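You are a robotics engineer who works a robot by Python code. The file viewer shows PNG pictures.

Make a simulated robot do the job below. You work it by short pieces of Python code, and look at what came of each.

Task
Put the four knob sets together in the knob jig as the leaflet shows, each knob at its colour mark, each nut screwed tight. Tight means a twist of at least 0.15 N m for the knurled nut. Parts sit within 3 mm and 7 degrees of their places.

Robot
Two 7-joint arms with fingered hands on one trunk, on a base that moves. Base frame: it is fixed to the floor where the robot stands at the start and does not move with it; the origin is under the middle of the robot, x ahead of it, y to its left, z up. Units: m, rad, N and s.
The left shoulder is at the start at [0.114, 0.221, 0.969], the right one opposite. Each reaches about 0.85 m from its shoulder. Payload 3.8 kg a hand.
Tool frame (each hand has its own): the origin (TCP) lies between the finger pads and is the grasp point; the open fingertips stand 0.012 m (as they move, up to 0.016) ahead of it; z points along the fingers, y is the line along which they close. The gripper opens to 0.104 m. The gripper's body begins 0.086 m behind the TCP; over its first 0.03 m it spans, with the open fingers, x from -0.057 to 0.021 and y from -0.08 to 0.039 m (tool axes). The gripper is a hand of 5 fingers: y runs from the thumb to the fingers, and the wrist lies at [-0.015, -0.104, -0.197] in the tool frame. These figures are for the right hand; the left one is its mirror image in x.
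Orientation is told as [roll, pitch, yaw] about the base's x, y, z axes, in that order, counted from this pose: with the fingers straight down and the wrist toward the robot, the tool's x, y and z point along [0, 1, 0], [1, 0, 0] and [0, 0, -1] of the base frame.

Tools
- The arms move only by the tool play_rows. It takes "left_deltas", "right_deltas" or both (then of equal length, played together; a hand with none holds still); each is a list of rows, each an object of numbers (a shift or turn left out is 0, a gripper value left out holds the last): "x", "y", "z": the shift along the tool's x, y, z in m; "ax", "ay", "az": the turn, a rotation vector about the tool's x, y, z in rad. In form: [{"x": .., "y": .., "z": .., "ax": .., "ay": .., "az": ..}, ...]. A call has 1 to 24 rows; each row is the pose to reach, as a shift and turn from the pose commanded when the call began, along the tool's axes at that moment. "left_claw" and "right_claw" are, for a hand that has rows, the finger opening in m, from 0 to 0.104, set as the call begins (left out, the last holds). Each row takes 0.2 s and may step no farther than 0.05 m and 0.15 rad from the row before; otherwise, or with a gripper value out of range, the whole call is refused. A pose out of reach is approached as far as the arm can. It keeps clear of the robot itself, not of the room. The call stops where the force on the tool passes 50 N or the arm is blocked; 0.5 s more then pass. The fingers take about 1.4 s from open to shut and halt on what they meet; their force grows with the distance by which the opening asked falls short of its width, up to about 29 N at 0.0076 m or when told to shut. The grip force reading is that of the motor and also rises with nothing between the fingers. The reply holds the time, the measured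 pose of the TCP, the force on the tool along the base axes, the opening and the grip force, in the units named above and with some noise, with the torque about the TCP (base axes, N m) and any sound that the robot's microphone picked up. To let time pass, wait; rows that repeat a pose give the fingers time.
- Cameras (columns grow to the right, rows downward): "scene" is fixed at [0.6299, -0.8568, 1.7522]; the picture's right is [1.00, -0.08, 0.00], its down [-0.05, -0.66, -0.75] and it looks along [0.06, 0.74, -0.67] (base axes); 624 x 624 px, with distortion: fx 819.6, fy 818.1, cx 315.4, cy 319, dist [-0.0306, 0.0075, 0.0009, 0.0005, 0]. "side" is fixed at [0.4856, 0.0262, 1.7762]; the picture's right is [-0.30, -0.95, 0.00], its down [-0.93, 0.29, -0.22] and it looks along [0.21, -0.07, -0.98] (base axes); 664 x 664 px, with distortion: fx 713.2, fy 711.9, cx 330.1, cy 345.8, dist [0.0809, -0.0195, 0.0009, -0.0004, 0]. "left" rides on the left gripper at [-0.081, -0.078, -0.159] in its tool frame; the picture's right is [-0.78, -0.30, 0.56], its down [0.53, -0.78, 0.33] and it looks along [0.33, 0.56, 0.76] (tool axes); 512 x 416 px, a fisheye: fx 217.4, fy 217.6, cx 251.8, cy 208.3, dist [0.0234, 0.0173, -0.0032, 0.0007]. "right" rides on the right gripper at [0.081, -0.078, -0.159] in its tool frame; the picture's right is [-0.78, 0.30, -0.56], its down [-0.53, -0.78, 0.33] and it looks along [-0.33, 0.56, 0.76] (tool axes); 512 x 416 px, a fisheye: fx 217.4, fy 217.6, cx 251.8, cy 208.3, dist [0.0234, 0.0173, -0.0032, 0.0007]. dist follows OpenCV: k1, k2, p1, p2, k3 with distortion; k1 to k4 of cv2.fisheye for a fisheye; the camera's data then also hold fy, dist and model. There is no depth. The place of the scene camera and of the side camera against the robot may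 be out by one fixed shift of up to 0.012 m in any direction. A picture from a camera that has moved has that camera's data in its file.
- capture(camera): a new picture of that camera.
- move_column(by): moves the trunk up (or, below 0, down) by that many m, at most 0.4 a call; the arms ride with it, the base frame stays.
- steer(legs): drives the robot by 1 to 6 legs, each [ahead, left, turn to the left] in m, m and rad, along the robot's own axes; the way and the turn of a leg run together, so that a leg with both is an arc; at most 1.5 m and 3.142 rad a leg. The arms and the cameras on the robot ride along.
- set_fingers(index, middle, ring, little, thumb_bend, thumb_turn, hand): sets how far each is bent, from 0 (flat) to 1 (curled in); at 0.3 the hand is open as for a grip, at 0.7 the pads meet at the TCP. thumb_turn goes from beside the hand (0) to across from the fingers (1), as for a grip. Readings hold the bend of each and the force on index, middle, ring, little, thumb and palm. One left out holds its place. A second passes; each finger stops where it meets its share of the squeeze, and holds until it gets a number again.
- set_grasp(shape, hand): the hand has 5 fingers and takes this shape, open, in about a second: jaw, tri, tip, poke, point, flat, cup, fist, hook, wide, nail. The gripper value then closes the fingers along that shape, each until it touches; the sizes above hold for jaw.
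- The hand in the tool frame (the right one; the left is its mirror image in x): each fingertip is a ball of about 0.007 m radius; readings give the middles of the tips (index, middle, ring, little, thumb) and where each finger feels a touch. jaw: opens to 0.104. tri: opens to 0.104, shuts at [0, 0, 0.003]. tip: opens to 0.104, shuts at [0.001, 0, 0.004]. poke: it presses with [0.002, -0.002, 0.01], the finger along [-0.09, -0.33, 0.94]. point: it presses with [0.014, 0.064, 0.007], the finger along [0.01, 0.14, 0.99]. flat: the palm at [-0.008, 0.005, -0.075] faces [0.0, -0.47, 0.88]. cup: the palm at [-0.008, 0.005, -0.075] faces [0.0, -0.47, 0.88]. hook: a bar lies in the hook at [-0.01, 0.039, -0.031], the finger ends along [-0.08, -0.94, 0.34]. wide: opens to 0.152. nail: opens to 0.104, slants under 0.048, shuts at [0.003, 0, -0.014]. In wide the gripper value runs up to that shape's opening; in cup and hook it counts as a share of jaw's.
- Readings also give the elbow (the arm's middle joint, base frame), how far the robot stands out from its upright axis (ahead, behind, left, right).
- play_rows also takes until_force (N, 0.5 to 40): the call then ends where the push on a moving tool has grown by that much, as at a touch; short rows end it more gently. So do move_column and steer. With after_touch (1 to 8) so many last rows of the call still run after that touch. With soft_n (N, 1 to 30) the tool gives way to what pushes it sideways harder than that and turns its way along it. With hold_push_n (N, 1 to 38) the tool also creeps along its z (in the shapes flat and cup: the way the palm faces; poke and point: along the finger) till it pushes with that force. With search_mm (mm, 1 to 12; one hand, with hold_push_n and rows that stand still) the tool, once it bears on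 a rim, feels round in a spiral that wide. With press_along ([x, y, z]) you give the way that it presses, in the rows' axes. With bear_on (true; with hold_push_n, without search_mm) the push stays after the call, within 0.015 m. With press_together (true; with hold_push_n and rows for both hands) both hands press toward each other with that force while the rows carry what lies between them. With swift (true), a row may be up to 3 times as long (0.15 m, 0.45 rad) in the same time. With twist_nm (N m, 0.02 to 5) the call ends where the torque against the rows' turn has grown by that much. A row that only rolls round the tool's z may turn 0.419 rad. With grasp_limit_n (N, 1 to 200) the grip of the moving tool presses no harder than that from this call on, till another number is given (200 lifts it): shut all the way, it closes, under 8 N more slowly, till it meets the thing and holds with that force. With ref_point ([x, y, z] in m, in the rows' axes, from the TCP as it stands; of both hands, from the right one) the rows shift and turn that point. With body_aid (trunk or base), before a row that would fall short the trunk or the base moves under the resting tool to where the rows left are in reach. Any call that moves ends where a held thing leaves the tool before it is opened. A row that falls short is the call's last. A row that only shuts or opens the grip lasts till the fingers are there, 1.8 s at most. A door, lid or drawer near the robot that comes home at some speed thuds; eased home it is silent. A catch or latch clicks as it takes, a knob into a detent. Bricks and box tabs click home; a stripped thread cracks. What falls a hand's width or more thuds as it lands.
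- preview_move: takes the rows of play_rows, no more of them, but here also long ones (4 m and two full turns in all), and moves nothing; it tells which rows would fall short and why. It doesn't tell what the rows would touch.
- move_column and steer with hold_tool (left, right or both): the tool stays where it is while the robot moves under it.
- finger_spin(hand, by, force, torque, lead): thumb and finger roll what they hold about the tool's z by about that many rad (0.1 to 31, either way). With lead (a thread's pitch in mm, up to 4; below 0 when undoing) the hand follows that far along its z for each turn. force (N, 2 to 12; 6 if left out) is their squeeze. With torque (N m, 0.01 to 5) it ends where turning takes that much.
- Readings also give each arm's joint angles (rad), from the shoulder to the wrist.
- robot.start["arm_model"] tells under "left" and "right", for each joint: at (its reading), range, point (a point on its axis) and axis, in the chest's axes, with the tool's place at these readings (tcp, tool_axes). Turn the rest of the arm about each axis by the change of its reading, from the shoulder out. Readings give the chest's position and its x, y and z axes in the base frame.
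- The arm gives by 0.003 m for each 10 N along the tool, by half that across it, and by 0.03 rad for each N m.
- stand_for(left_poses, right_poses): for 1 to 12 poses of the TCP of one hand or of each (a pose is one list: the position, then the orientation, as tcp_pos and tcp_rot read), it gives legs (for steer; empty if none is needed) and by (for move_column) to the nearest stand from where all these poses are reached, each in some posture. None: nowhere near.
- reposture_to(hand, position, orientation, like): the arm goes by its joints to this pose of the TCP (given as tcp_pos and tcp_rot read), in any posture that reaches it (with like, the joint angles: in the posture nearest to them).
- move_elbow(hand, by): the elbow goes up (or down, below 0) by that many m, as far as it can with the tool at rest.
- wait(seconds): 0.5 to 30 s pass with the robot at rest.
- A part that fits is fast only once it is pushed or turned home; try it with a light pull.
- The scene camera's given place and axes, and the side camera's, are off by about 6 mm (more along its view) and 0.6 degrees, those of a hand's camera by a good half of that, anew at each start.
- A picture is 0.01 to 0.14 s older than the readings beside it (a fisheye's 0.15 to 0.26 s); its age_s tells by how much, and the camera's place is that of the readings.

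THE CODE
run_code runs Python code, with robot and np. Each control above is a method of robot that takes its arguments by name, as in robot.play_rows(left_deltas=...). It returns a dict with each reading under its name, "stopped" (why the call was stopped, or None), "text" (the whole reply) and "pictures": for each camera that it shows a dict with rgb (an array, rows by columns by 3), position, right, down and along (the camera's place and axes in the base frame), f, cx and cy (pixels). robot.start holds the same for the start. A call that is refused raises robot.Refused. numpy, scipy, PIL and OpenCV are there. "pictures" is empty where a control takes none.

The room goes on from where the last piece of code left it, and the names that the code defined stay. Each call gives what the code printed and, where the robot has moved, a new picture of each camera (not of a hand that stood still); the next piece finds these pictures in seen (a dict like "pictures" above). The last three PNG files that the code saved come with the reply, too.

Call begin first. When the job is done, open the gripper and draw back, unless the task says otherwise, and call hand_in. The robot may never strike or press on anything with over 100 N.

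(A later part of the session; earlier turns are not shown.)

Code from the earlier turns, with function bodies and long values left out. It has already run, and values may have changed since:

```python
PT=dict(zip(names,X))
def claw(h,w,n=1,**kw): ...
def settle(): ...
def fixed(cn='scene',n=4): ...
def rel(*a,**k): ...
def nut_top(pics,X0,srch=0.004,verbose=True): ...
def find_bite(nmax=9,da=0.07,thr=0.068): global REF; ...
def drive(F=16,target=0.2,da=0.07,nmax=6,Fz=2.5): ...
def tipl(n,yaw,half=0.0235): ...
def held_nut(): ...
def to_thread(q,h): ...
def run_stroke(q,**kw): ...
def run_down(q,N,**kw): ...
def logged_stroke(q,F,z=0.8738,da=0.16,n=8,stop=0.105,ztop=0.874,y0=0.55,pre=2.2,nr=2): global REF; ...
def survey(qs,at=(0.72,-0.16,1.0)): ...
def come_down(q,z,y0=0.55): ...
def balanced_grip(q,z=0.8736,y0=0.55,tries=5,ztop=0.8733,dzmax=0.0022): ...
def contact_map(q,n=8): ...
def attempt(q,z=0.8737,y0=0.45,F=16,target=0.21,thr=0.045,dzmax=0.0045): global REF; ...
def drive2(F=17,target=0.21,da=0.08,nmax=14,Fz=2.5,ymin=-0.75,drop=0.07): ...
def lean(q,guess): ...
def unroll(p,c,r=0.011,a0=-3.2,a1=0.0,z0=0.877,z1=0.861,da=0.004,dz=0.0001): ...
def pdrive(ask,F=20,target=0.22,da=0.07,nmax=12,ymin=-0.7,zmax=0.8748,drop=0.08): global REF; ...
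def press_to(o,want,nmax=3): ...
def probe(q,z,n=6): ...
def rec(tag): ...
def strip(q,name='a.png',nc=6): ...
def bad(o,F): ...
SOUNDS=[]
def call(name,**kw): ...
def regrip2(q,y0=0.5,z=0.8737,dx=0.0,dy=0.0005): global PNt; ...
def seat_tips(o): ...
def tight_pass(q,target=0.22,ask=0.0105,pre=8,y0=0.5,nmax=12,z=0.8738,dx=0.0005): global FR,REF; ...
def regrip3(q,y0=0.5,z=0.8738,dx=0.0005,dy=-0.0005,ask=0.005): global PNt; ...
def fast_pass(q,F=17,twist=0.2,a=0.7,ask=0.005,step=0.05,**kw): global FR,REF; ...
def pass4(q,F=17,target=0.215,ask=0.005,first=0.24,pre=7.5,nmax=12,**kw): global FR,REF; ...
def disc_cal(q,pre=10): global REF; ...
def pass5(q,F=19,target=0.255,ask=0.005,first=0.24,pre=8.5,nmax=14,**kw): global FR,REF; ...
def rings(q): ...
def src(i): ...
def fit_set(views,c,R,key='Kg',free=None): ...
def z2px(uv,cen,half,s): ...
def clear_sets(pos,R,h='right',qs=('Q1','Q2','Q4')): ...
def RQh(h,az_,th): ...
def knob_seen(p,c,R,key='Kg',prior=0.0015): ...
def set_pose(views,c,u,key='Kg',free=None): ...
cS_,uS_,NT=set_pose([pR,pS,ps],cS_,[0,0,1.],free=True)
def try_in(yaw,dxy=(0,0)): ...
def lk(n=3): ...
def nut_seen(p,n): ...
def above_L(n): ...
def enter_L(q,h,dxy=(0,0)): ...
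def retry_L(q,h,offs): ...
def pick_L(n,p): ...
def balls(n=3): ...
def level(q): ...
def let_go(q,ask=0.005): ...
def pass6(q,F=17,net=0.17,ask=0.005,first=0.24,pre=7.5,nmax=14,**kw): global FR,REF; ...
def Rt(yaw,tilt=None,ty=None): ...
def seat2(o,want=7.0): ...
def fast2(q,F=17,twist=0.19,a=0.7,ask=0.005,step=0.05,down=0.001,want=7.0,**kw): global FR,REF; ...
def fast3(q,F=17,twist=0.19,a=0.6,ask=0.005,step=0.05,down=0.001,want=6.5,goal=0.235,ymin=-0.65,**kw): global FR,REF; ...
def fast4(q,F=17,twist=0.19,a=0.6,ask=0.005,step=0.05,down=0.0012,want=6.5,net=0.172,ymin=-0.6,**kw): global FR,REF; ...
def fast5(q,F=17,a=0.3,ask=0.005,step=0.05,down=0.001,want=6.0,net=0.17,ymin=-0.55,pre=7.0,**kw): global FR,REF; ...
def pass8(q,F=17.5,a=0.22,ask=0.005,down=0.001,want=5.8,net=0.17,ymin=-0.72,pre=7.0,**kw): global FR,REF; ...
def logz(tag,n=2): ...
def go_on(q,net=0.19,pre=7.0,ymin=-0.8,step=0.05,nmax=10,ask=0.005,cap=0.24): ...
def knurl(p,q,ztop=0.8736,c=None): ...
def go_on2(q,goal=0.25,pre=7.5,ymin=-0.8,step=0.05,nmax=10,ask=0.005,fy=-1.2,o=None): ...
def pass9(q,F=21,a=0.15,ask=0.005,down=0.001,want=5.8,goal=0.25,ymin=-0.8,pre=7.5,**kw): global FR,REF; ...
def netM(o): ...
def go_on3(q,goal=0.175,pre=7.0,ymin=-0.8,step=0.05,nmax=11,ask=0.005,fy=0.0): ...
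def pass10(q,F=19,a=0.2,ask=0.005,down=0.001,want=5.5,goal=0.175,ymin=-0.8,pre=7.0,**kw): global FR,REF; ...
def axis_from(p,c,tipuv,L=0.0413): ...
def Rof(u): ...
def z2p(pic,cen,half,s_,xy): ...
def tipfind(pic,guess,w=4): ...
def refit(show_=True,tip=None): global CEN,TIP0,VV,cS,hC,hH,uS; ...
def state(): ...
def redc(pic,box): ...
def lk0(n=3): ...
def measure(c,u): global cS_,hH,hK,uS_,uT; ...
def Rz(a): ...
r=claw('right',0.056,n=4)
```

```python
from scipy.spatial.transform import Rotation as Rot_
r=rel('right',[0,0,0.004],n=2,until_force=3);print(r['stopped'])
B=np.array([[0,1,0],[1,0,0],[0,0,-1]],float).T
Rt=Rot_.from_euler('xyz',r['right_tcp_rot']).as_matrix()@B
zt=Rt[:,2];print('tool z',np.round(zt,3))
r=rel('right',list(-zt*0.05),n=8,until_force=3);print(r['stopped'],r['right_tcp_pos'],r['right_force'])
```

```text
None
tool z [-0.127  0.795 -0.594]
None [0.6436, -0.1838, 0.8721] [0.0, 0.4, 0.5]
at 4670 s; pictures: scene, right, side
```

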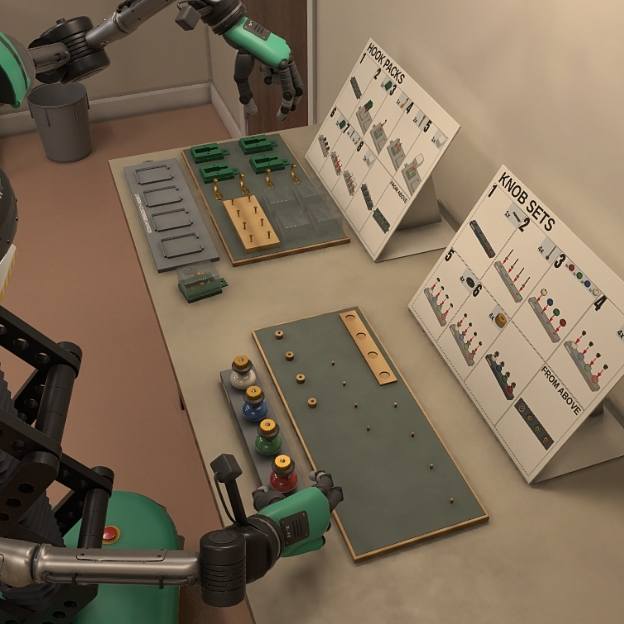

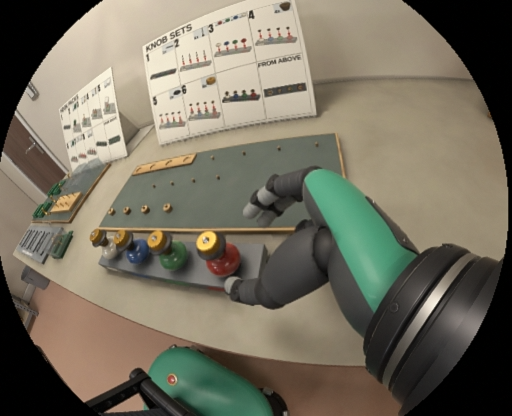

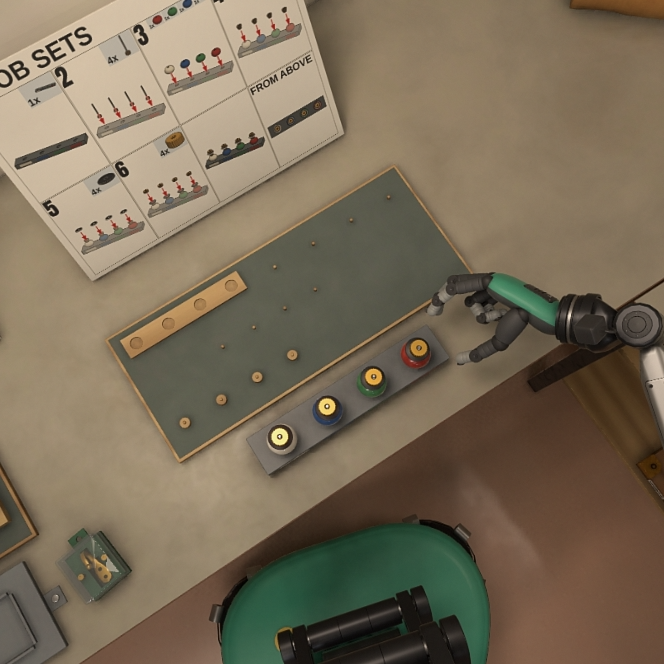

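```python
import cv2
from PIL import Image
ims=[robot.capture(camera='right')['pictures']['right']['rgb'].astype(np.float32) for _ in range(4)]
im=np.mean(ims,0)[205:305,80:280]
Image.fromarray(np.clip(cv2.resize(im,None,fx=7,fy=7,interpolation=cv2.INTER_CUBIC),0,255).astype(np.uint8)).save('close.png')
r=rel('right',[0,-0.02,0.10],n=6);r=rel('right',[0.02,-0.08,0.08],n=6);print(r['stopped'],r['right_tcp_pos'])
r=claw('right',0.10,n=4,grasp_limit_n=200)
settle()
pS=fixed('side',8);ps=fixed('scene',8)
print(PT)
for q in PT:
    if str(q).startswith('Q'):
        print(q,np.round(PT[q],4));X=nut_top([pS,ps],np.r_[PT[q][:2],0.8736])
a=np.clip(cv2.resize(pS['f32'][310:490,235:465],None,fx=4,fy=4,interpolation=cv2.INTER_CUBIC),0,255).astype(np.uint8)
b=np.clip(cv2.resize(ps['f32'][345:525,200:330],None,fx=4,fy=4,interpolation=cv2.INTER_CUBIC),0,255).astype(np.uint8)
Image.fromarray(np.hstack([a,b])).save('final.png')
print(SOUNDS)
```

```text
None [0.6664, -0.2833, 1.0523]
{'H1': array([0.581 , 0.0625, 0.8199]), 'H2': array([ 0.5995, -0.0049,  0.8202]), 'H3': array([ 0.6181, -0.0723,  0.8202]), 'H4': array([ 0.6365, -0.1397,  0.8204]), 'B1': array([0.7671, 0.2138, 0.8785]), 'B2': array([0.7807, 0.1657, 0.8785]), 'B3': array([0.7941, 0.1178, 0.8785]), 'B4': array([0.807 , 0.0702, 0.878 ]), 'Kw': array([0.7102, 0.1183, 0.8355]), 'Kr': array([ 0.7238, -0.0621,  0.8355]), 'Kg': array([ 0.8025, -0.01  ,  0.8355]), 'Kb': array([ 0.7444, -0.1739,  0.8355]), 'S1': array([0.7155, 0.1822, 0.8265]), 'S2': array([ 0.7523, -0.0936,  0.8263]), 'S3': array([ 0.7114, -0.1145,  0.8263]), 'S4': array([ 0.8589, -0.1508,  0.8262]), 'N1': array([ 0.713 , -0.0723,  0.822 ]), 'N2': array([0.7743, 0.0623, 0.822 ]), 'N3': array([ 0.7923, -0.152 ,  0.822 ]), 'N4': array([ 0.7605, -0.2274,  0.822 ]),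 'D1': array([0.6422, 0.1788, 0.8259]), 'D2': array([0.6573, 0.125 , 0.8259]), 'D3': array([0.6726, 0.071 , 0.8259]), 'D4': array([0.6875, 0.0172, 0.8259]), 'L1': array([0.9056, 0.2327, 0.8491]), 'L2': array([0.919 , 0.2364, 0.8732]), 'L3': array([0.9324, 0.2401, 0.8975]), 'L4': array([0.9459, 0.2437, 0.9216]), 'L6': array([0.9734, 0.2505, 0.9703]), 'L8': array([0.9999, 0.2588, 1.0186]), 'L11': array([0.9129, 0.2058, 0.8491]), 'L12': array([0.9263, 0.2095, 0.8733]), 'L19': array([1.0207, 0.2355, 1.0428]), 'L21': array([0.9205, 0.1789, 0.8491]), 'L22': array([0.9338, 0.1825, 0.8732]), 'L23': array([0.9474, 0.1863, 0.8974]), 'L24': array([0.9608, 0.1899, 0.9217]), 'L28': array([1.015 , 0.2038, 1.0185]), 'L29': array([1.0282, 0.2086, 1.0429]), 'L31': array([0.9279, 0.1519, 0.8489]), 'L33': array([0.9548, 0.1593, 0.8974]), 'L34': array([0.9682, 0.163 , 0.9216]), 'L36': array([0.9952, 0.1704, 0.97  ]), 'L38': array([1.0222, 0.1768, 1.0184]), 'L39': array([1.0356, 0.1804, 1.0426]), 'L41': array([0.9352, 0.1249, 0.8489]), 'L42': array([0.9488, 0.1287, 0.8732]), 'L46': array([1.0026, 0.1435, 0.97  ]), 'L47': array([1.0159, 0.1471, 0.9941]), 'L49': array([1.043 , 0.1534, 1.0424]), 'L51': array([0.9427, 0.0978, 0.8489]), 'L52': array([0.9563, 0.1016, 0.8731]), 'L53': array([0.9697, 0.1054, 0.8973]), 'L56': array([1.0101, 0.1165, 0.9699]), 'L58': array([1.0368, 0.1237, 1.0182]), 'L59': array([1.0502, 0.1273, 1.0423]), 'L61': array([0.9502, 0.0713, 0.8489]), 'L62': array([0.9636, 0.075 , 0.8732]), 'L63': array([0.9771, 0.0785, 0.8973]), 'L64': array([0.9905, 0.0822, 0.9216]), 'L65': array([1.0039, 0.0859, 0.9456]), 'L66': array([1.0174, 0.0894, 0.9698]), 'L68': array([1.0442, 0.0968, 1.0181]), 'L69': array([1.0577, 0.1004, 1.0421]), 'L71': array([0.9576, 0.0443, 0.8489]), 'L72': array([0.9711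, 0.048 , 0.8731]), 'L74': array([0.998 , 0.0553, 0.9217]), 'L76': array([1.0248, 0.0624, 0.9697]), 'L77': array([1.0383, 0.0661, 0.9939]), 'L78': array([1.0517, 0.0698, 1.0181]), 'L79': array([1.0652, 0.0735, 1.0423]), 'L82': array([0.9785, 0.021 , 0.8731]), 'L86': array([1.0323, 0.0355, 0.9697]), 'L87': array([1.0457, 0.0392, 0.9939]), 'L89': array([1.0726, 0.0466, 1.0423]), 'L92': array([ 0.986 , -0.0059,  0.873 ]), 'L96': array([1.0397, 0.0085, 0.9696]), 'L99': array([1.08  , 0.0196, 1.0423]), 'L101': array([ 0.98  , -0.0366,  0.8487]), 'L102': array([ 0.9934, -0.0329,  0.873 ]), 'L104': array([ 1.0203, -0.0254,  0.9216]), 'L105': array([ 1.0338, -0.0217,  0.9458]), 'L106': array([ 1.0471, -0.0184,  0.9696]), 'L108': array([ 1.074, -0.011,  1.018]), 'L109': array([ 1.0874, -0.0072,  1.0422]), 'L114': array([ 1.0275, -0.0524,  0.9216]), 'L116': array([ 1.0547, -0.0449,  0.9701]), 'L117': array([ 1.068 , -0.0417,  0.9938]), 'L119': array([ 1.095 , -0.0343,  1.0421]), 'L124': array([ 1.0351, -0.0794,  0.9217]), 'L126': array([ 1.0622, -0.072 ,  0.9699]), 'L127': array([ 1.0755, -0.0687,  0.9938]), 'L128': array([ 1.0889, -0.0649,  1.018 ]), 'L134': array([ 1.0429, -0.1065,  0.9214]), 'L136': array([ 1.0695, -0.0991,  0.9699]), 'L138': array([ 1.0962, -0.0918,  1.018 ]), 'L139': array([ 1.1098, -0.0882,  1.0421]), 'P0': array([0.741 , 0.0561, 0.8202]), 'P1': array([0.7545, 0.0082, 0.8203]), 'P2': array([ 0.7679, -0.0399,  0.82  ]), 'P3': array([ 0.8329, -0.0568,  0.8206]), 'P4': array([ 0.8502, -0.1183,  0.8202]), 'P5': array([ 0.868 , -0.1801,  0.8193]), 'Q1': array([0.5807, 0.0627, 0.822 ]), 'Q2': array([ 0.5992, -0.0049,  0.822 ]), 'Q3': array([ 0.6181, -0.0721,  0.822 ]), 'Q4': array([ 0.6363, -0.1404,  0.822 ]), 'P6': array([0.7276, 0.104 , 0.82  ]), 'P7': array([0.8156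, 0.0048, 0.8209]), 'G': array([ 0.7833, -0.1014,  0.8333])}
Q1 [0.5807 0.0627 0.822 ]
  nut top [0.581  0.0626 0.8717] [('side', [0.07, 0.01], 10.5, np.float64(8.5)), ('scene', [-0.11, -0.23], 10.0, np.float64(3.5))]
Q2 [ 0.5992 -0.0049  0.822 ]
  nut top [ 0.5992 -0.005   0.8733] [('side', [0.23, 0.06], 10.5, np.float64(8.5)), ('scene', [-0.18, -0.08], 10.7, np.float64(5.8))]
Q3 [ 0.6181 -0.0721  0.822 ]
  nut top [ 0.6179 -0.0729  0.8737] [('side', [0.14, 0.03], 10.5, np.float64(8.2)), ('scene', [-0.11, -0.01], 10.6, np.float64(6.9))]
Q4 [ 0.6363 -0.1404  0.822 ]
  nut top [ 0.6362 -0.14    0.8747] [('side', [0.24, 0.0], 10.5, np.float64(7.3)), ('scene', [-0.19, -0.11], 10.0, np.float64(4.6))]
[]
at 4676 s; pictures: scene, right, side, close.png, final.png
```

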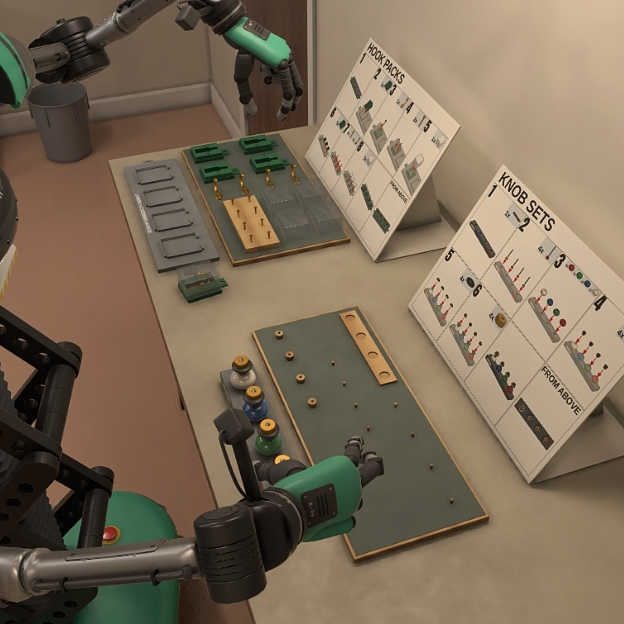

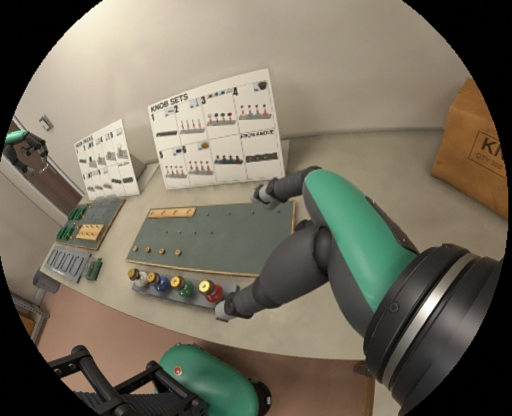

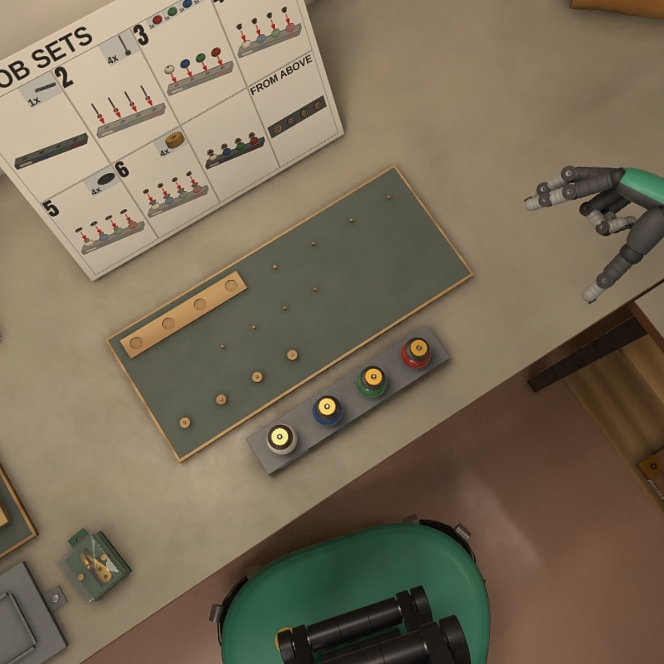

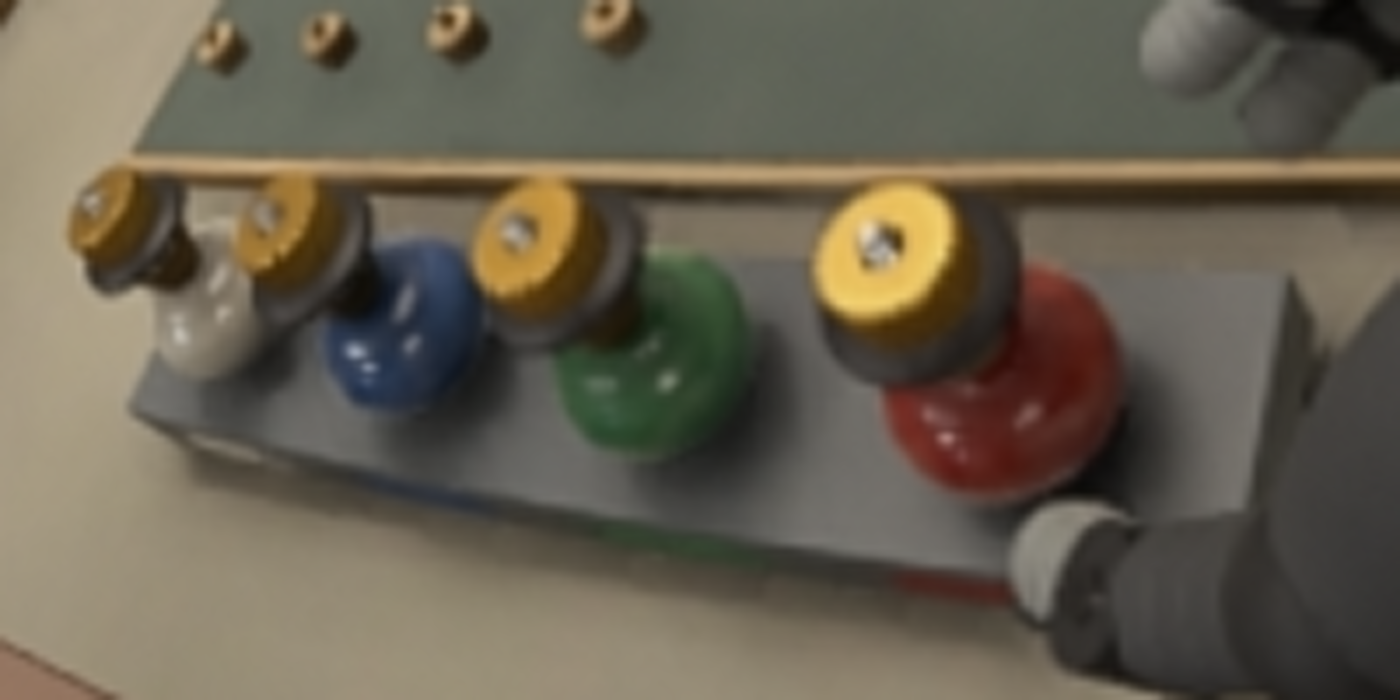

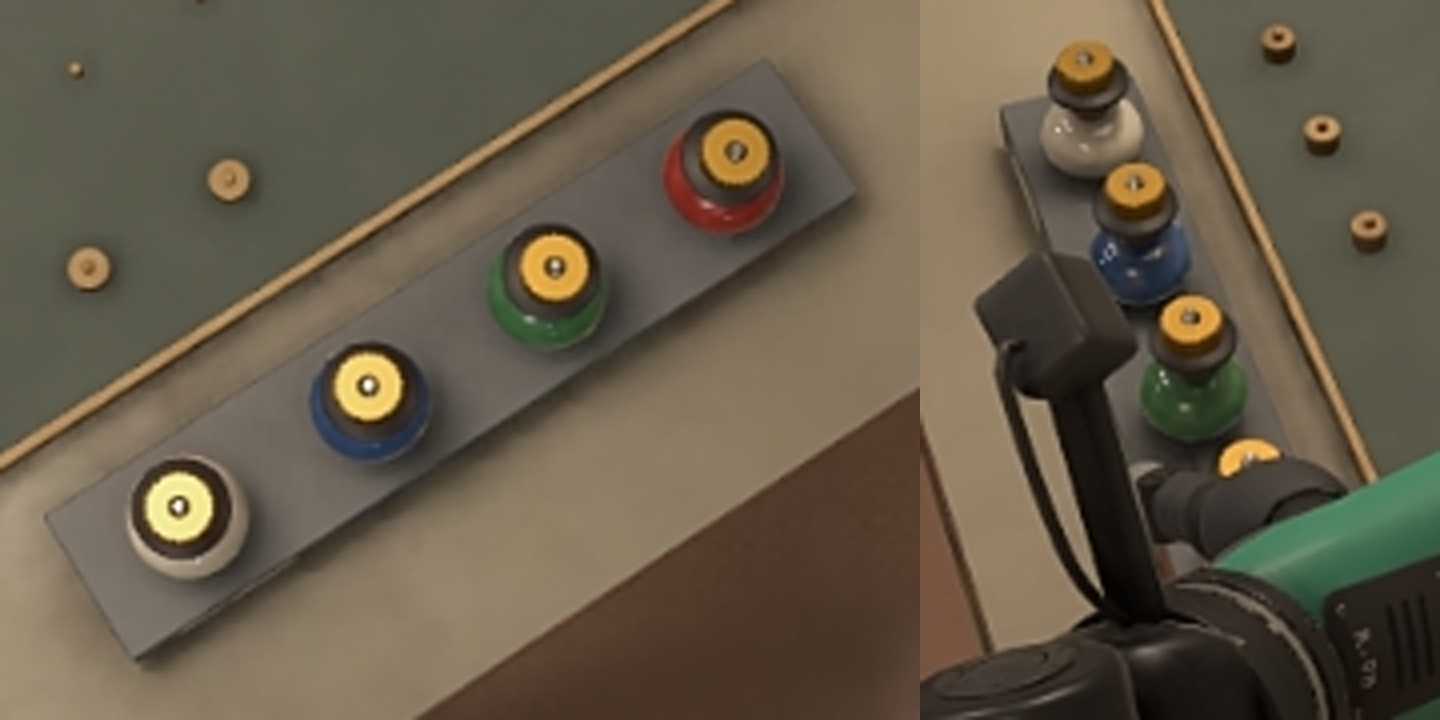

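```python
r=claw('left',0.10,n=6)
r=call('wait',seconds=2)
print(r['left_width'],r['right_width'],r['left_force'],r['right_force'],SOUNDS)
```

```text
0.0952 0.097 [0.2, 1.1, 0.1] [0.1, -0.4, 0.3] []
at 4684 s; pictures: scene, left, side
```

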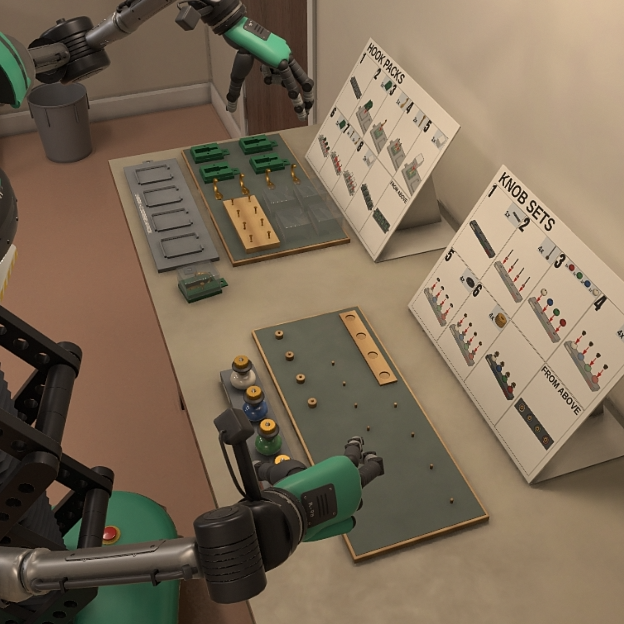

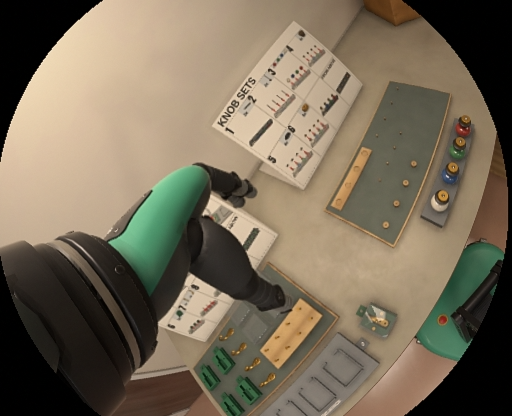

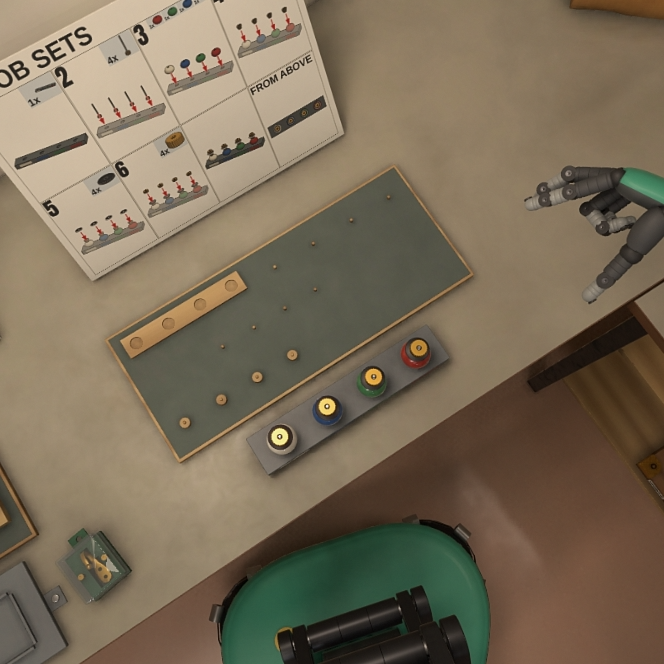

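Request:
hand_in()

```text
Handed in.
```

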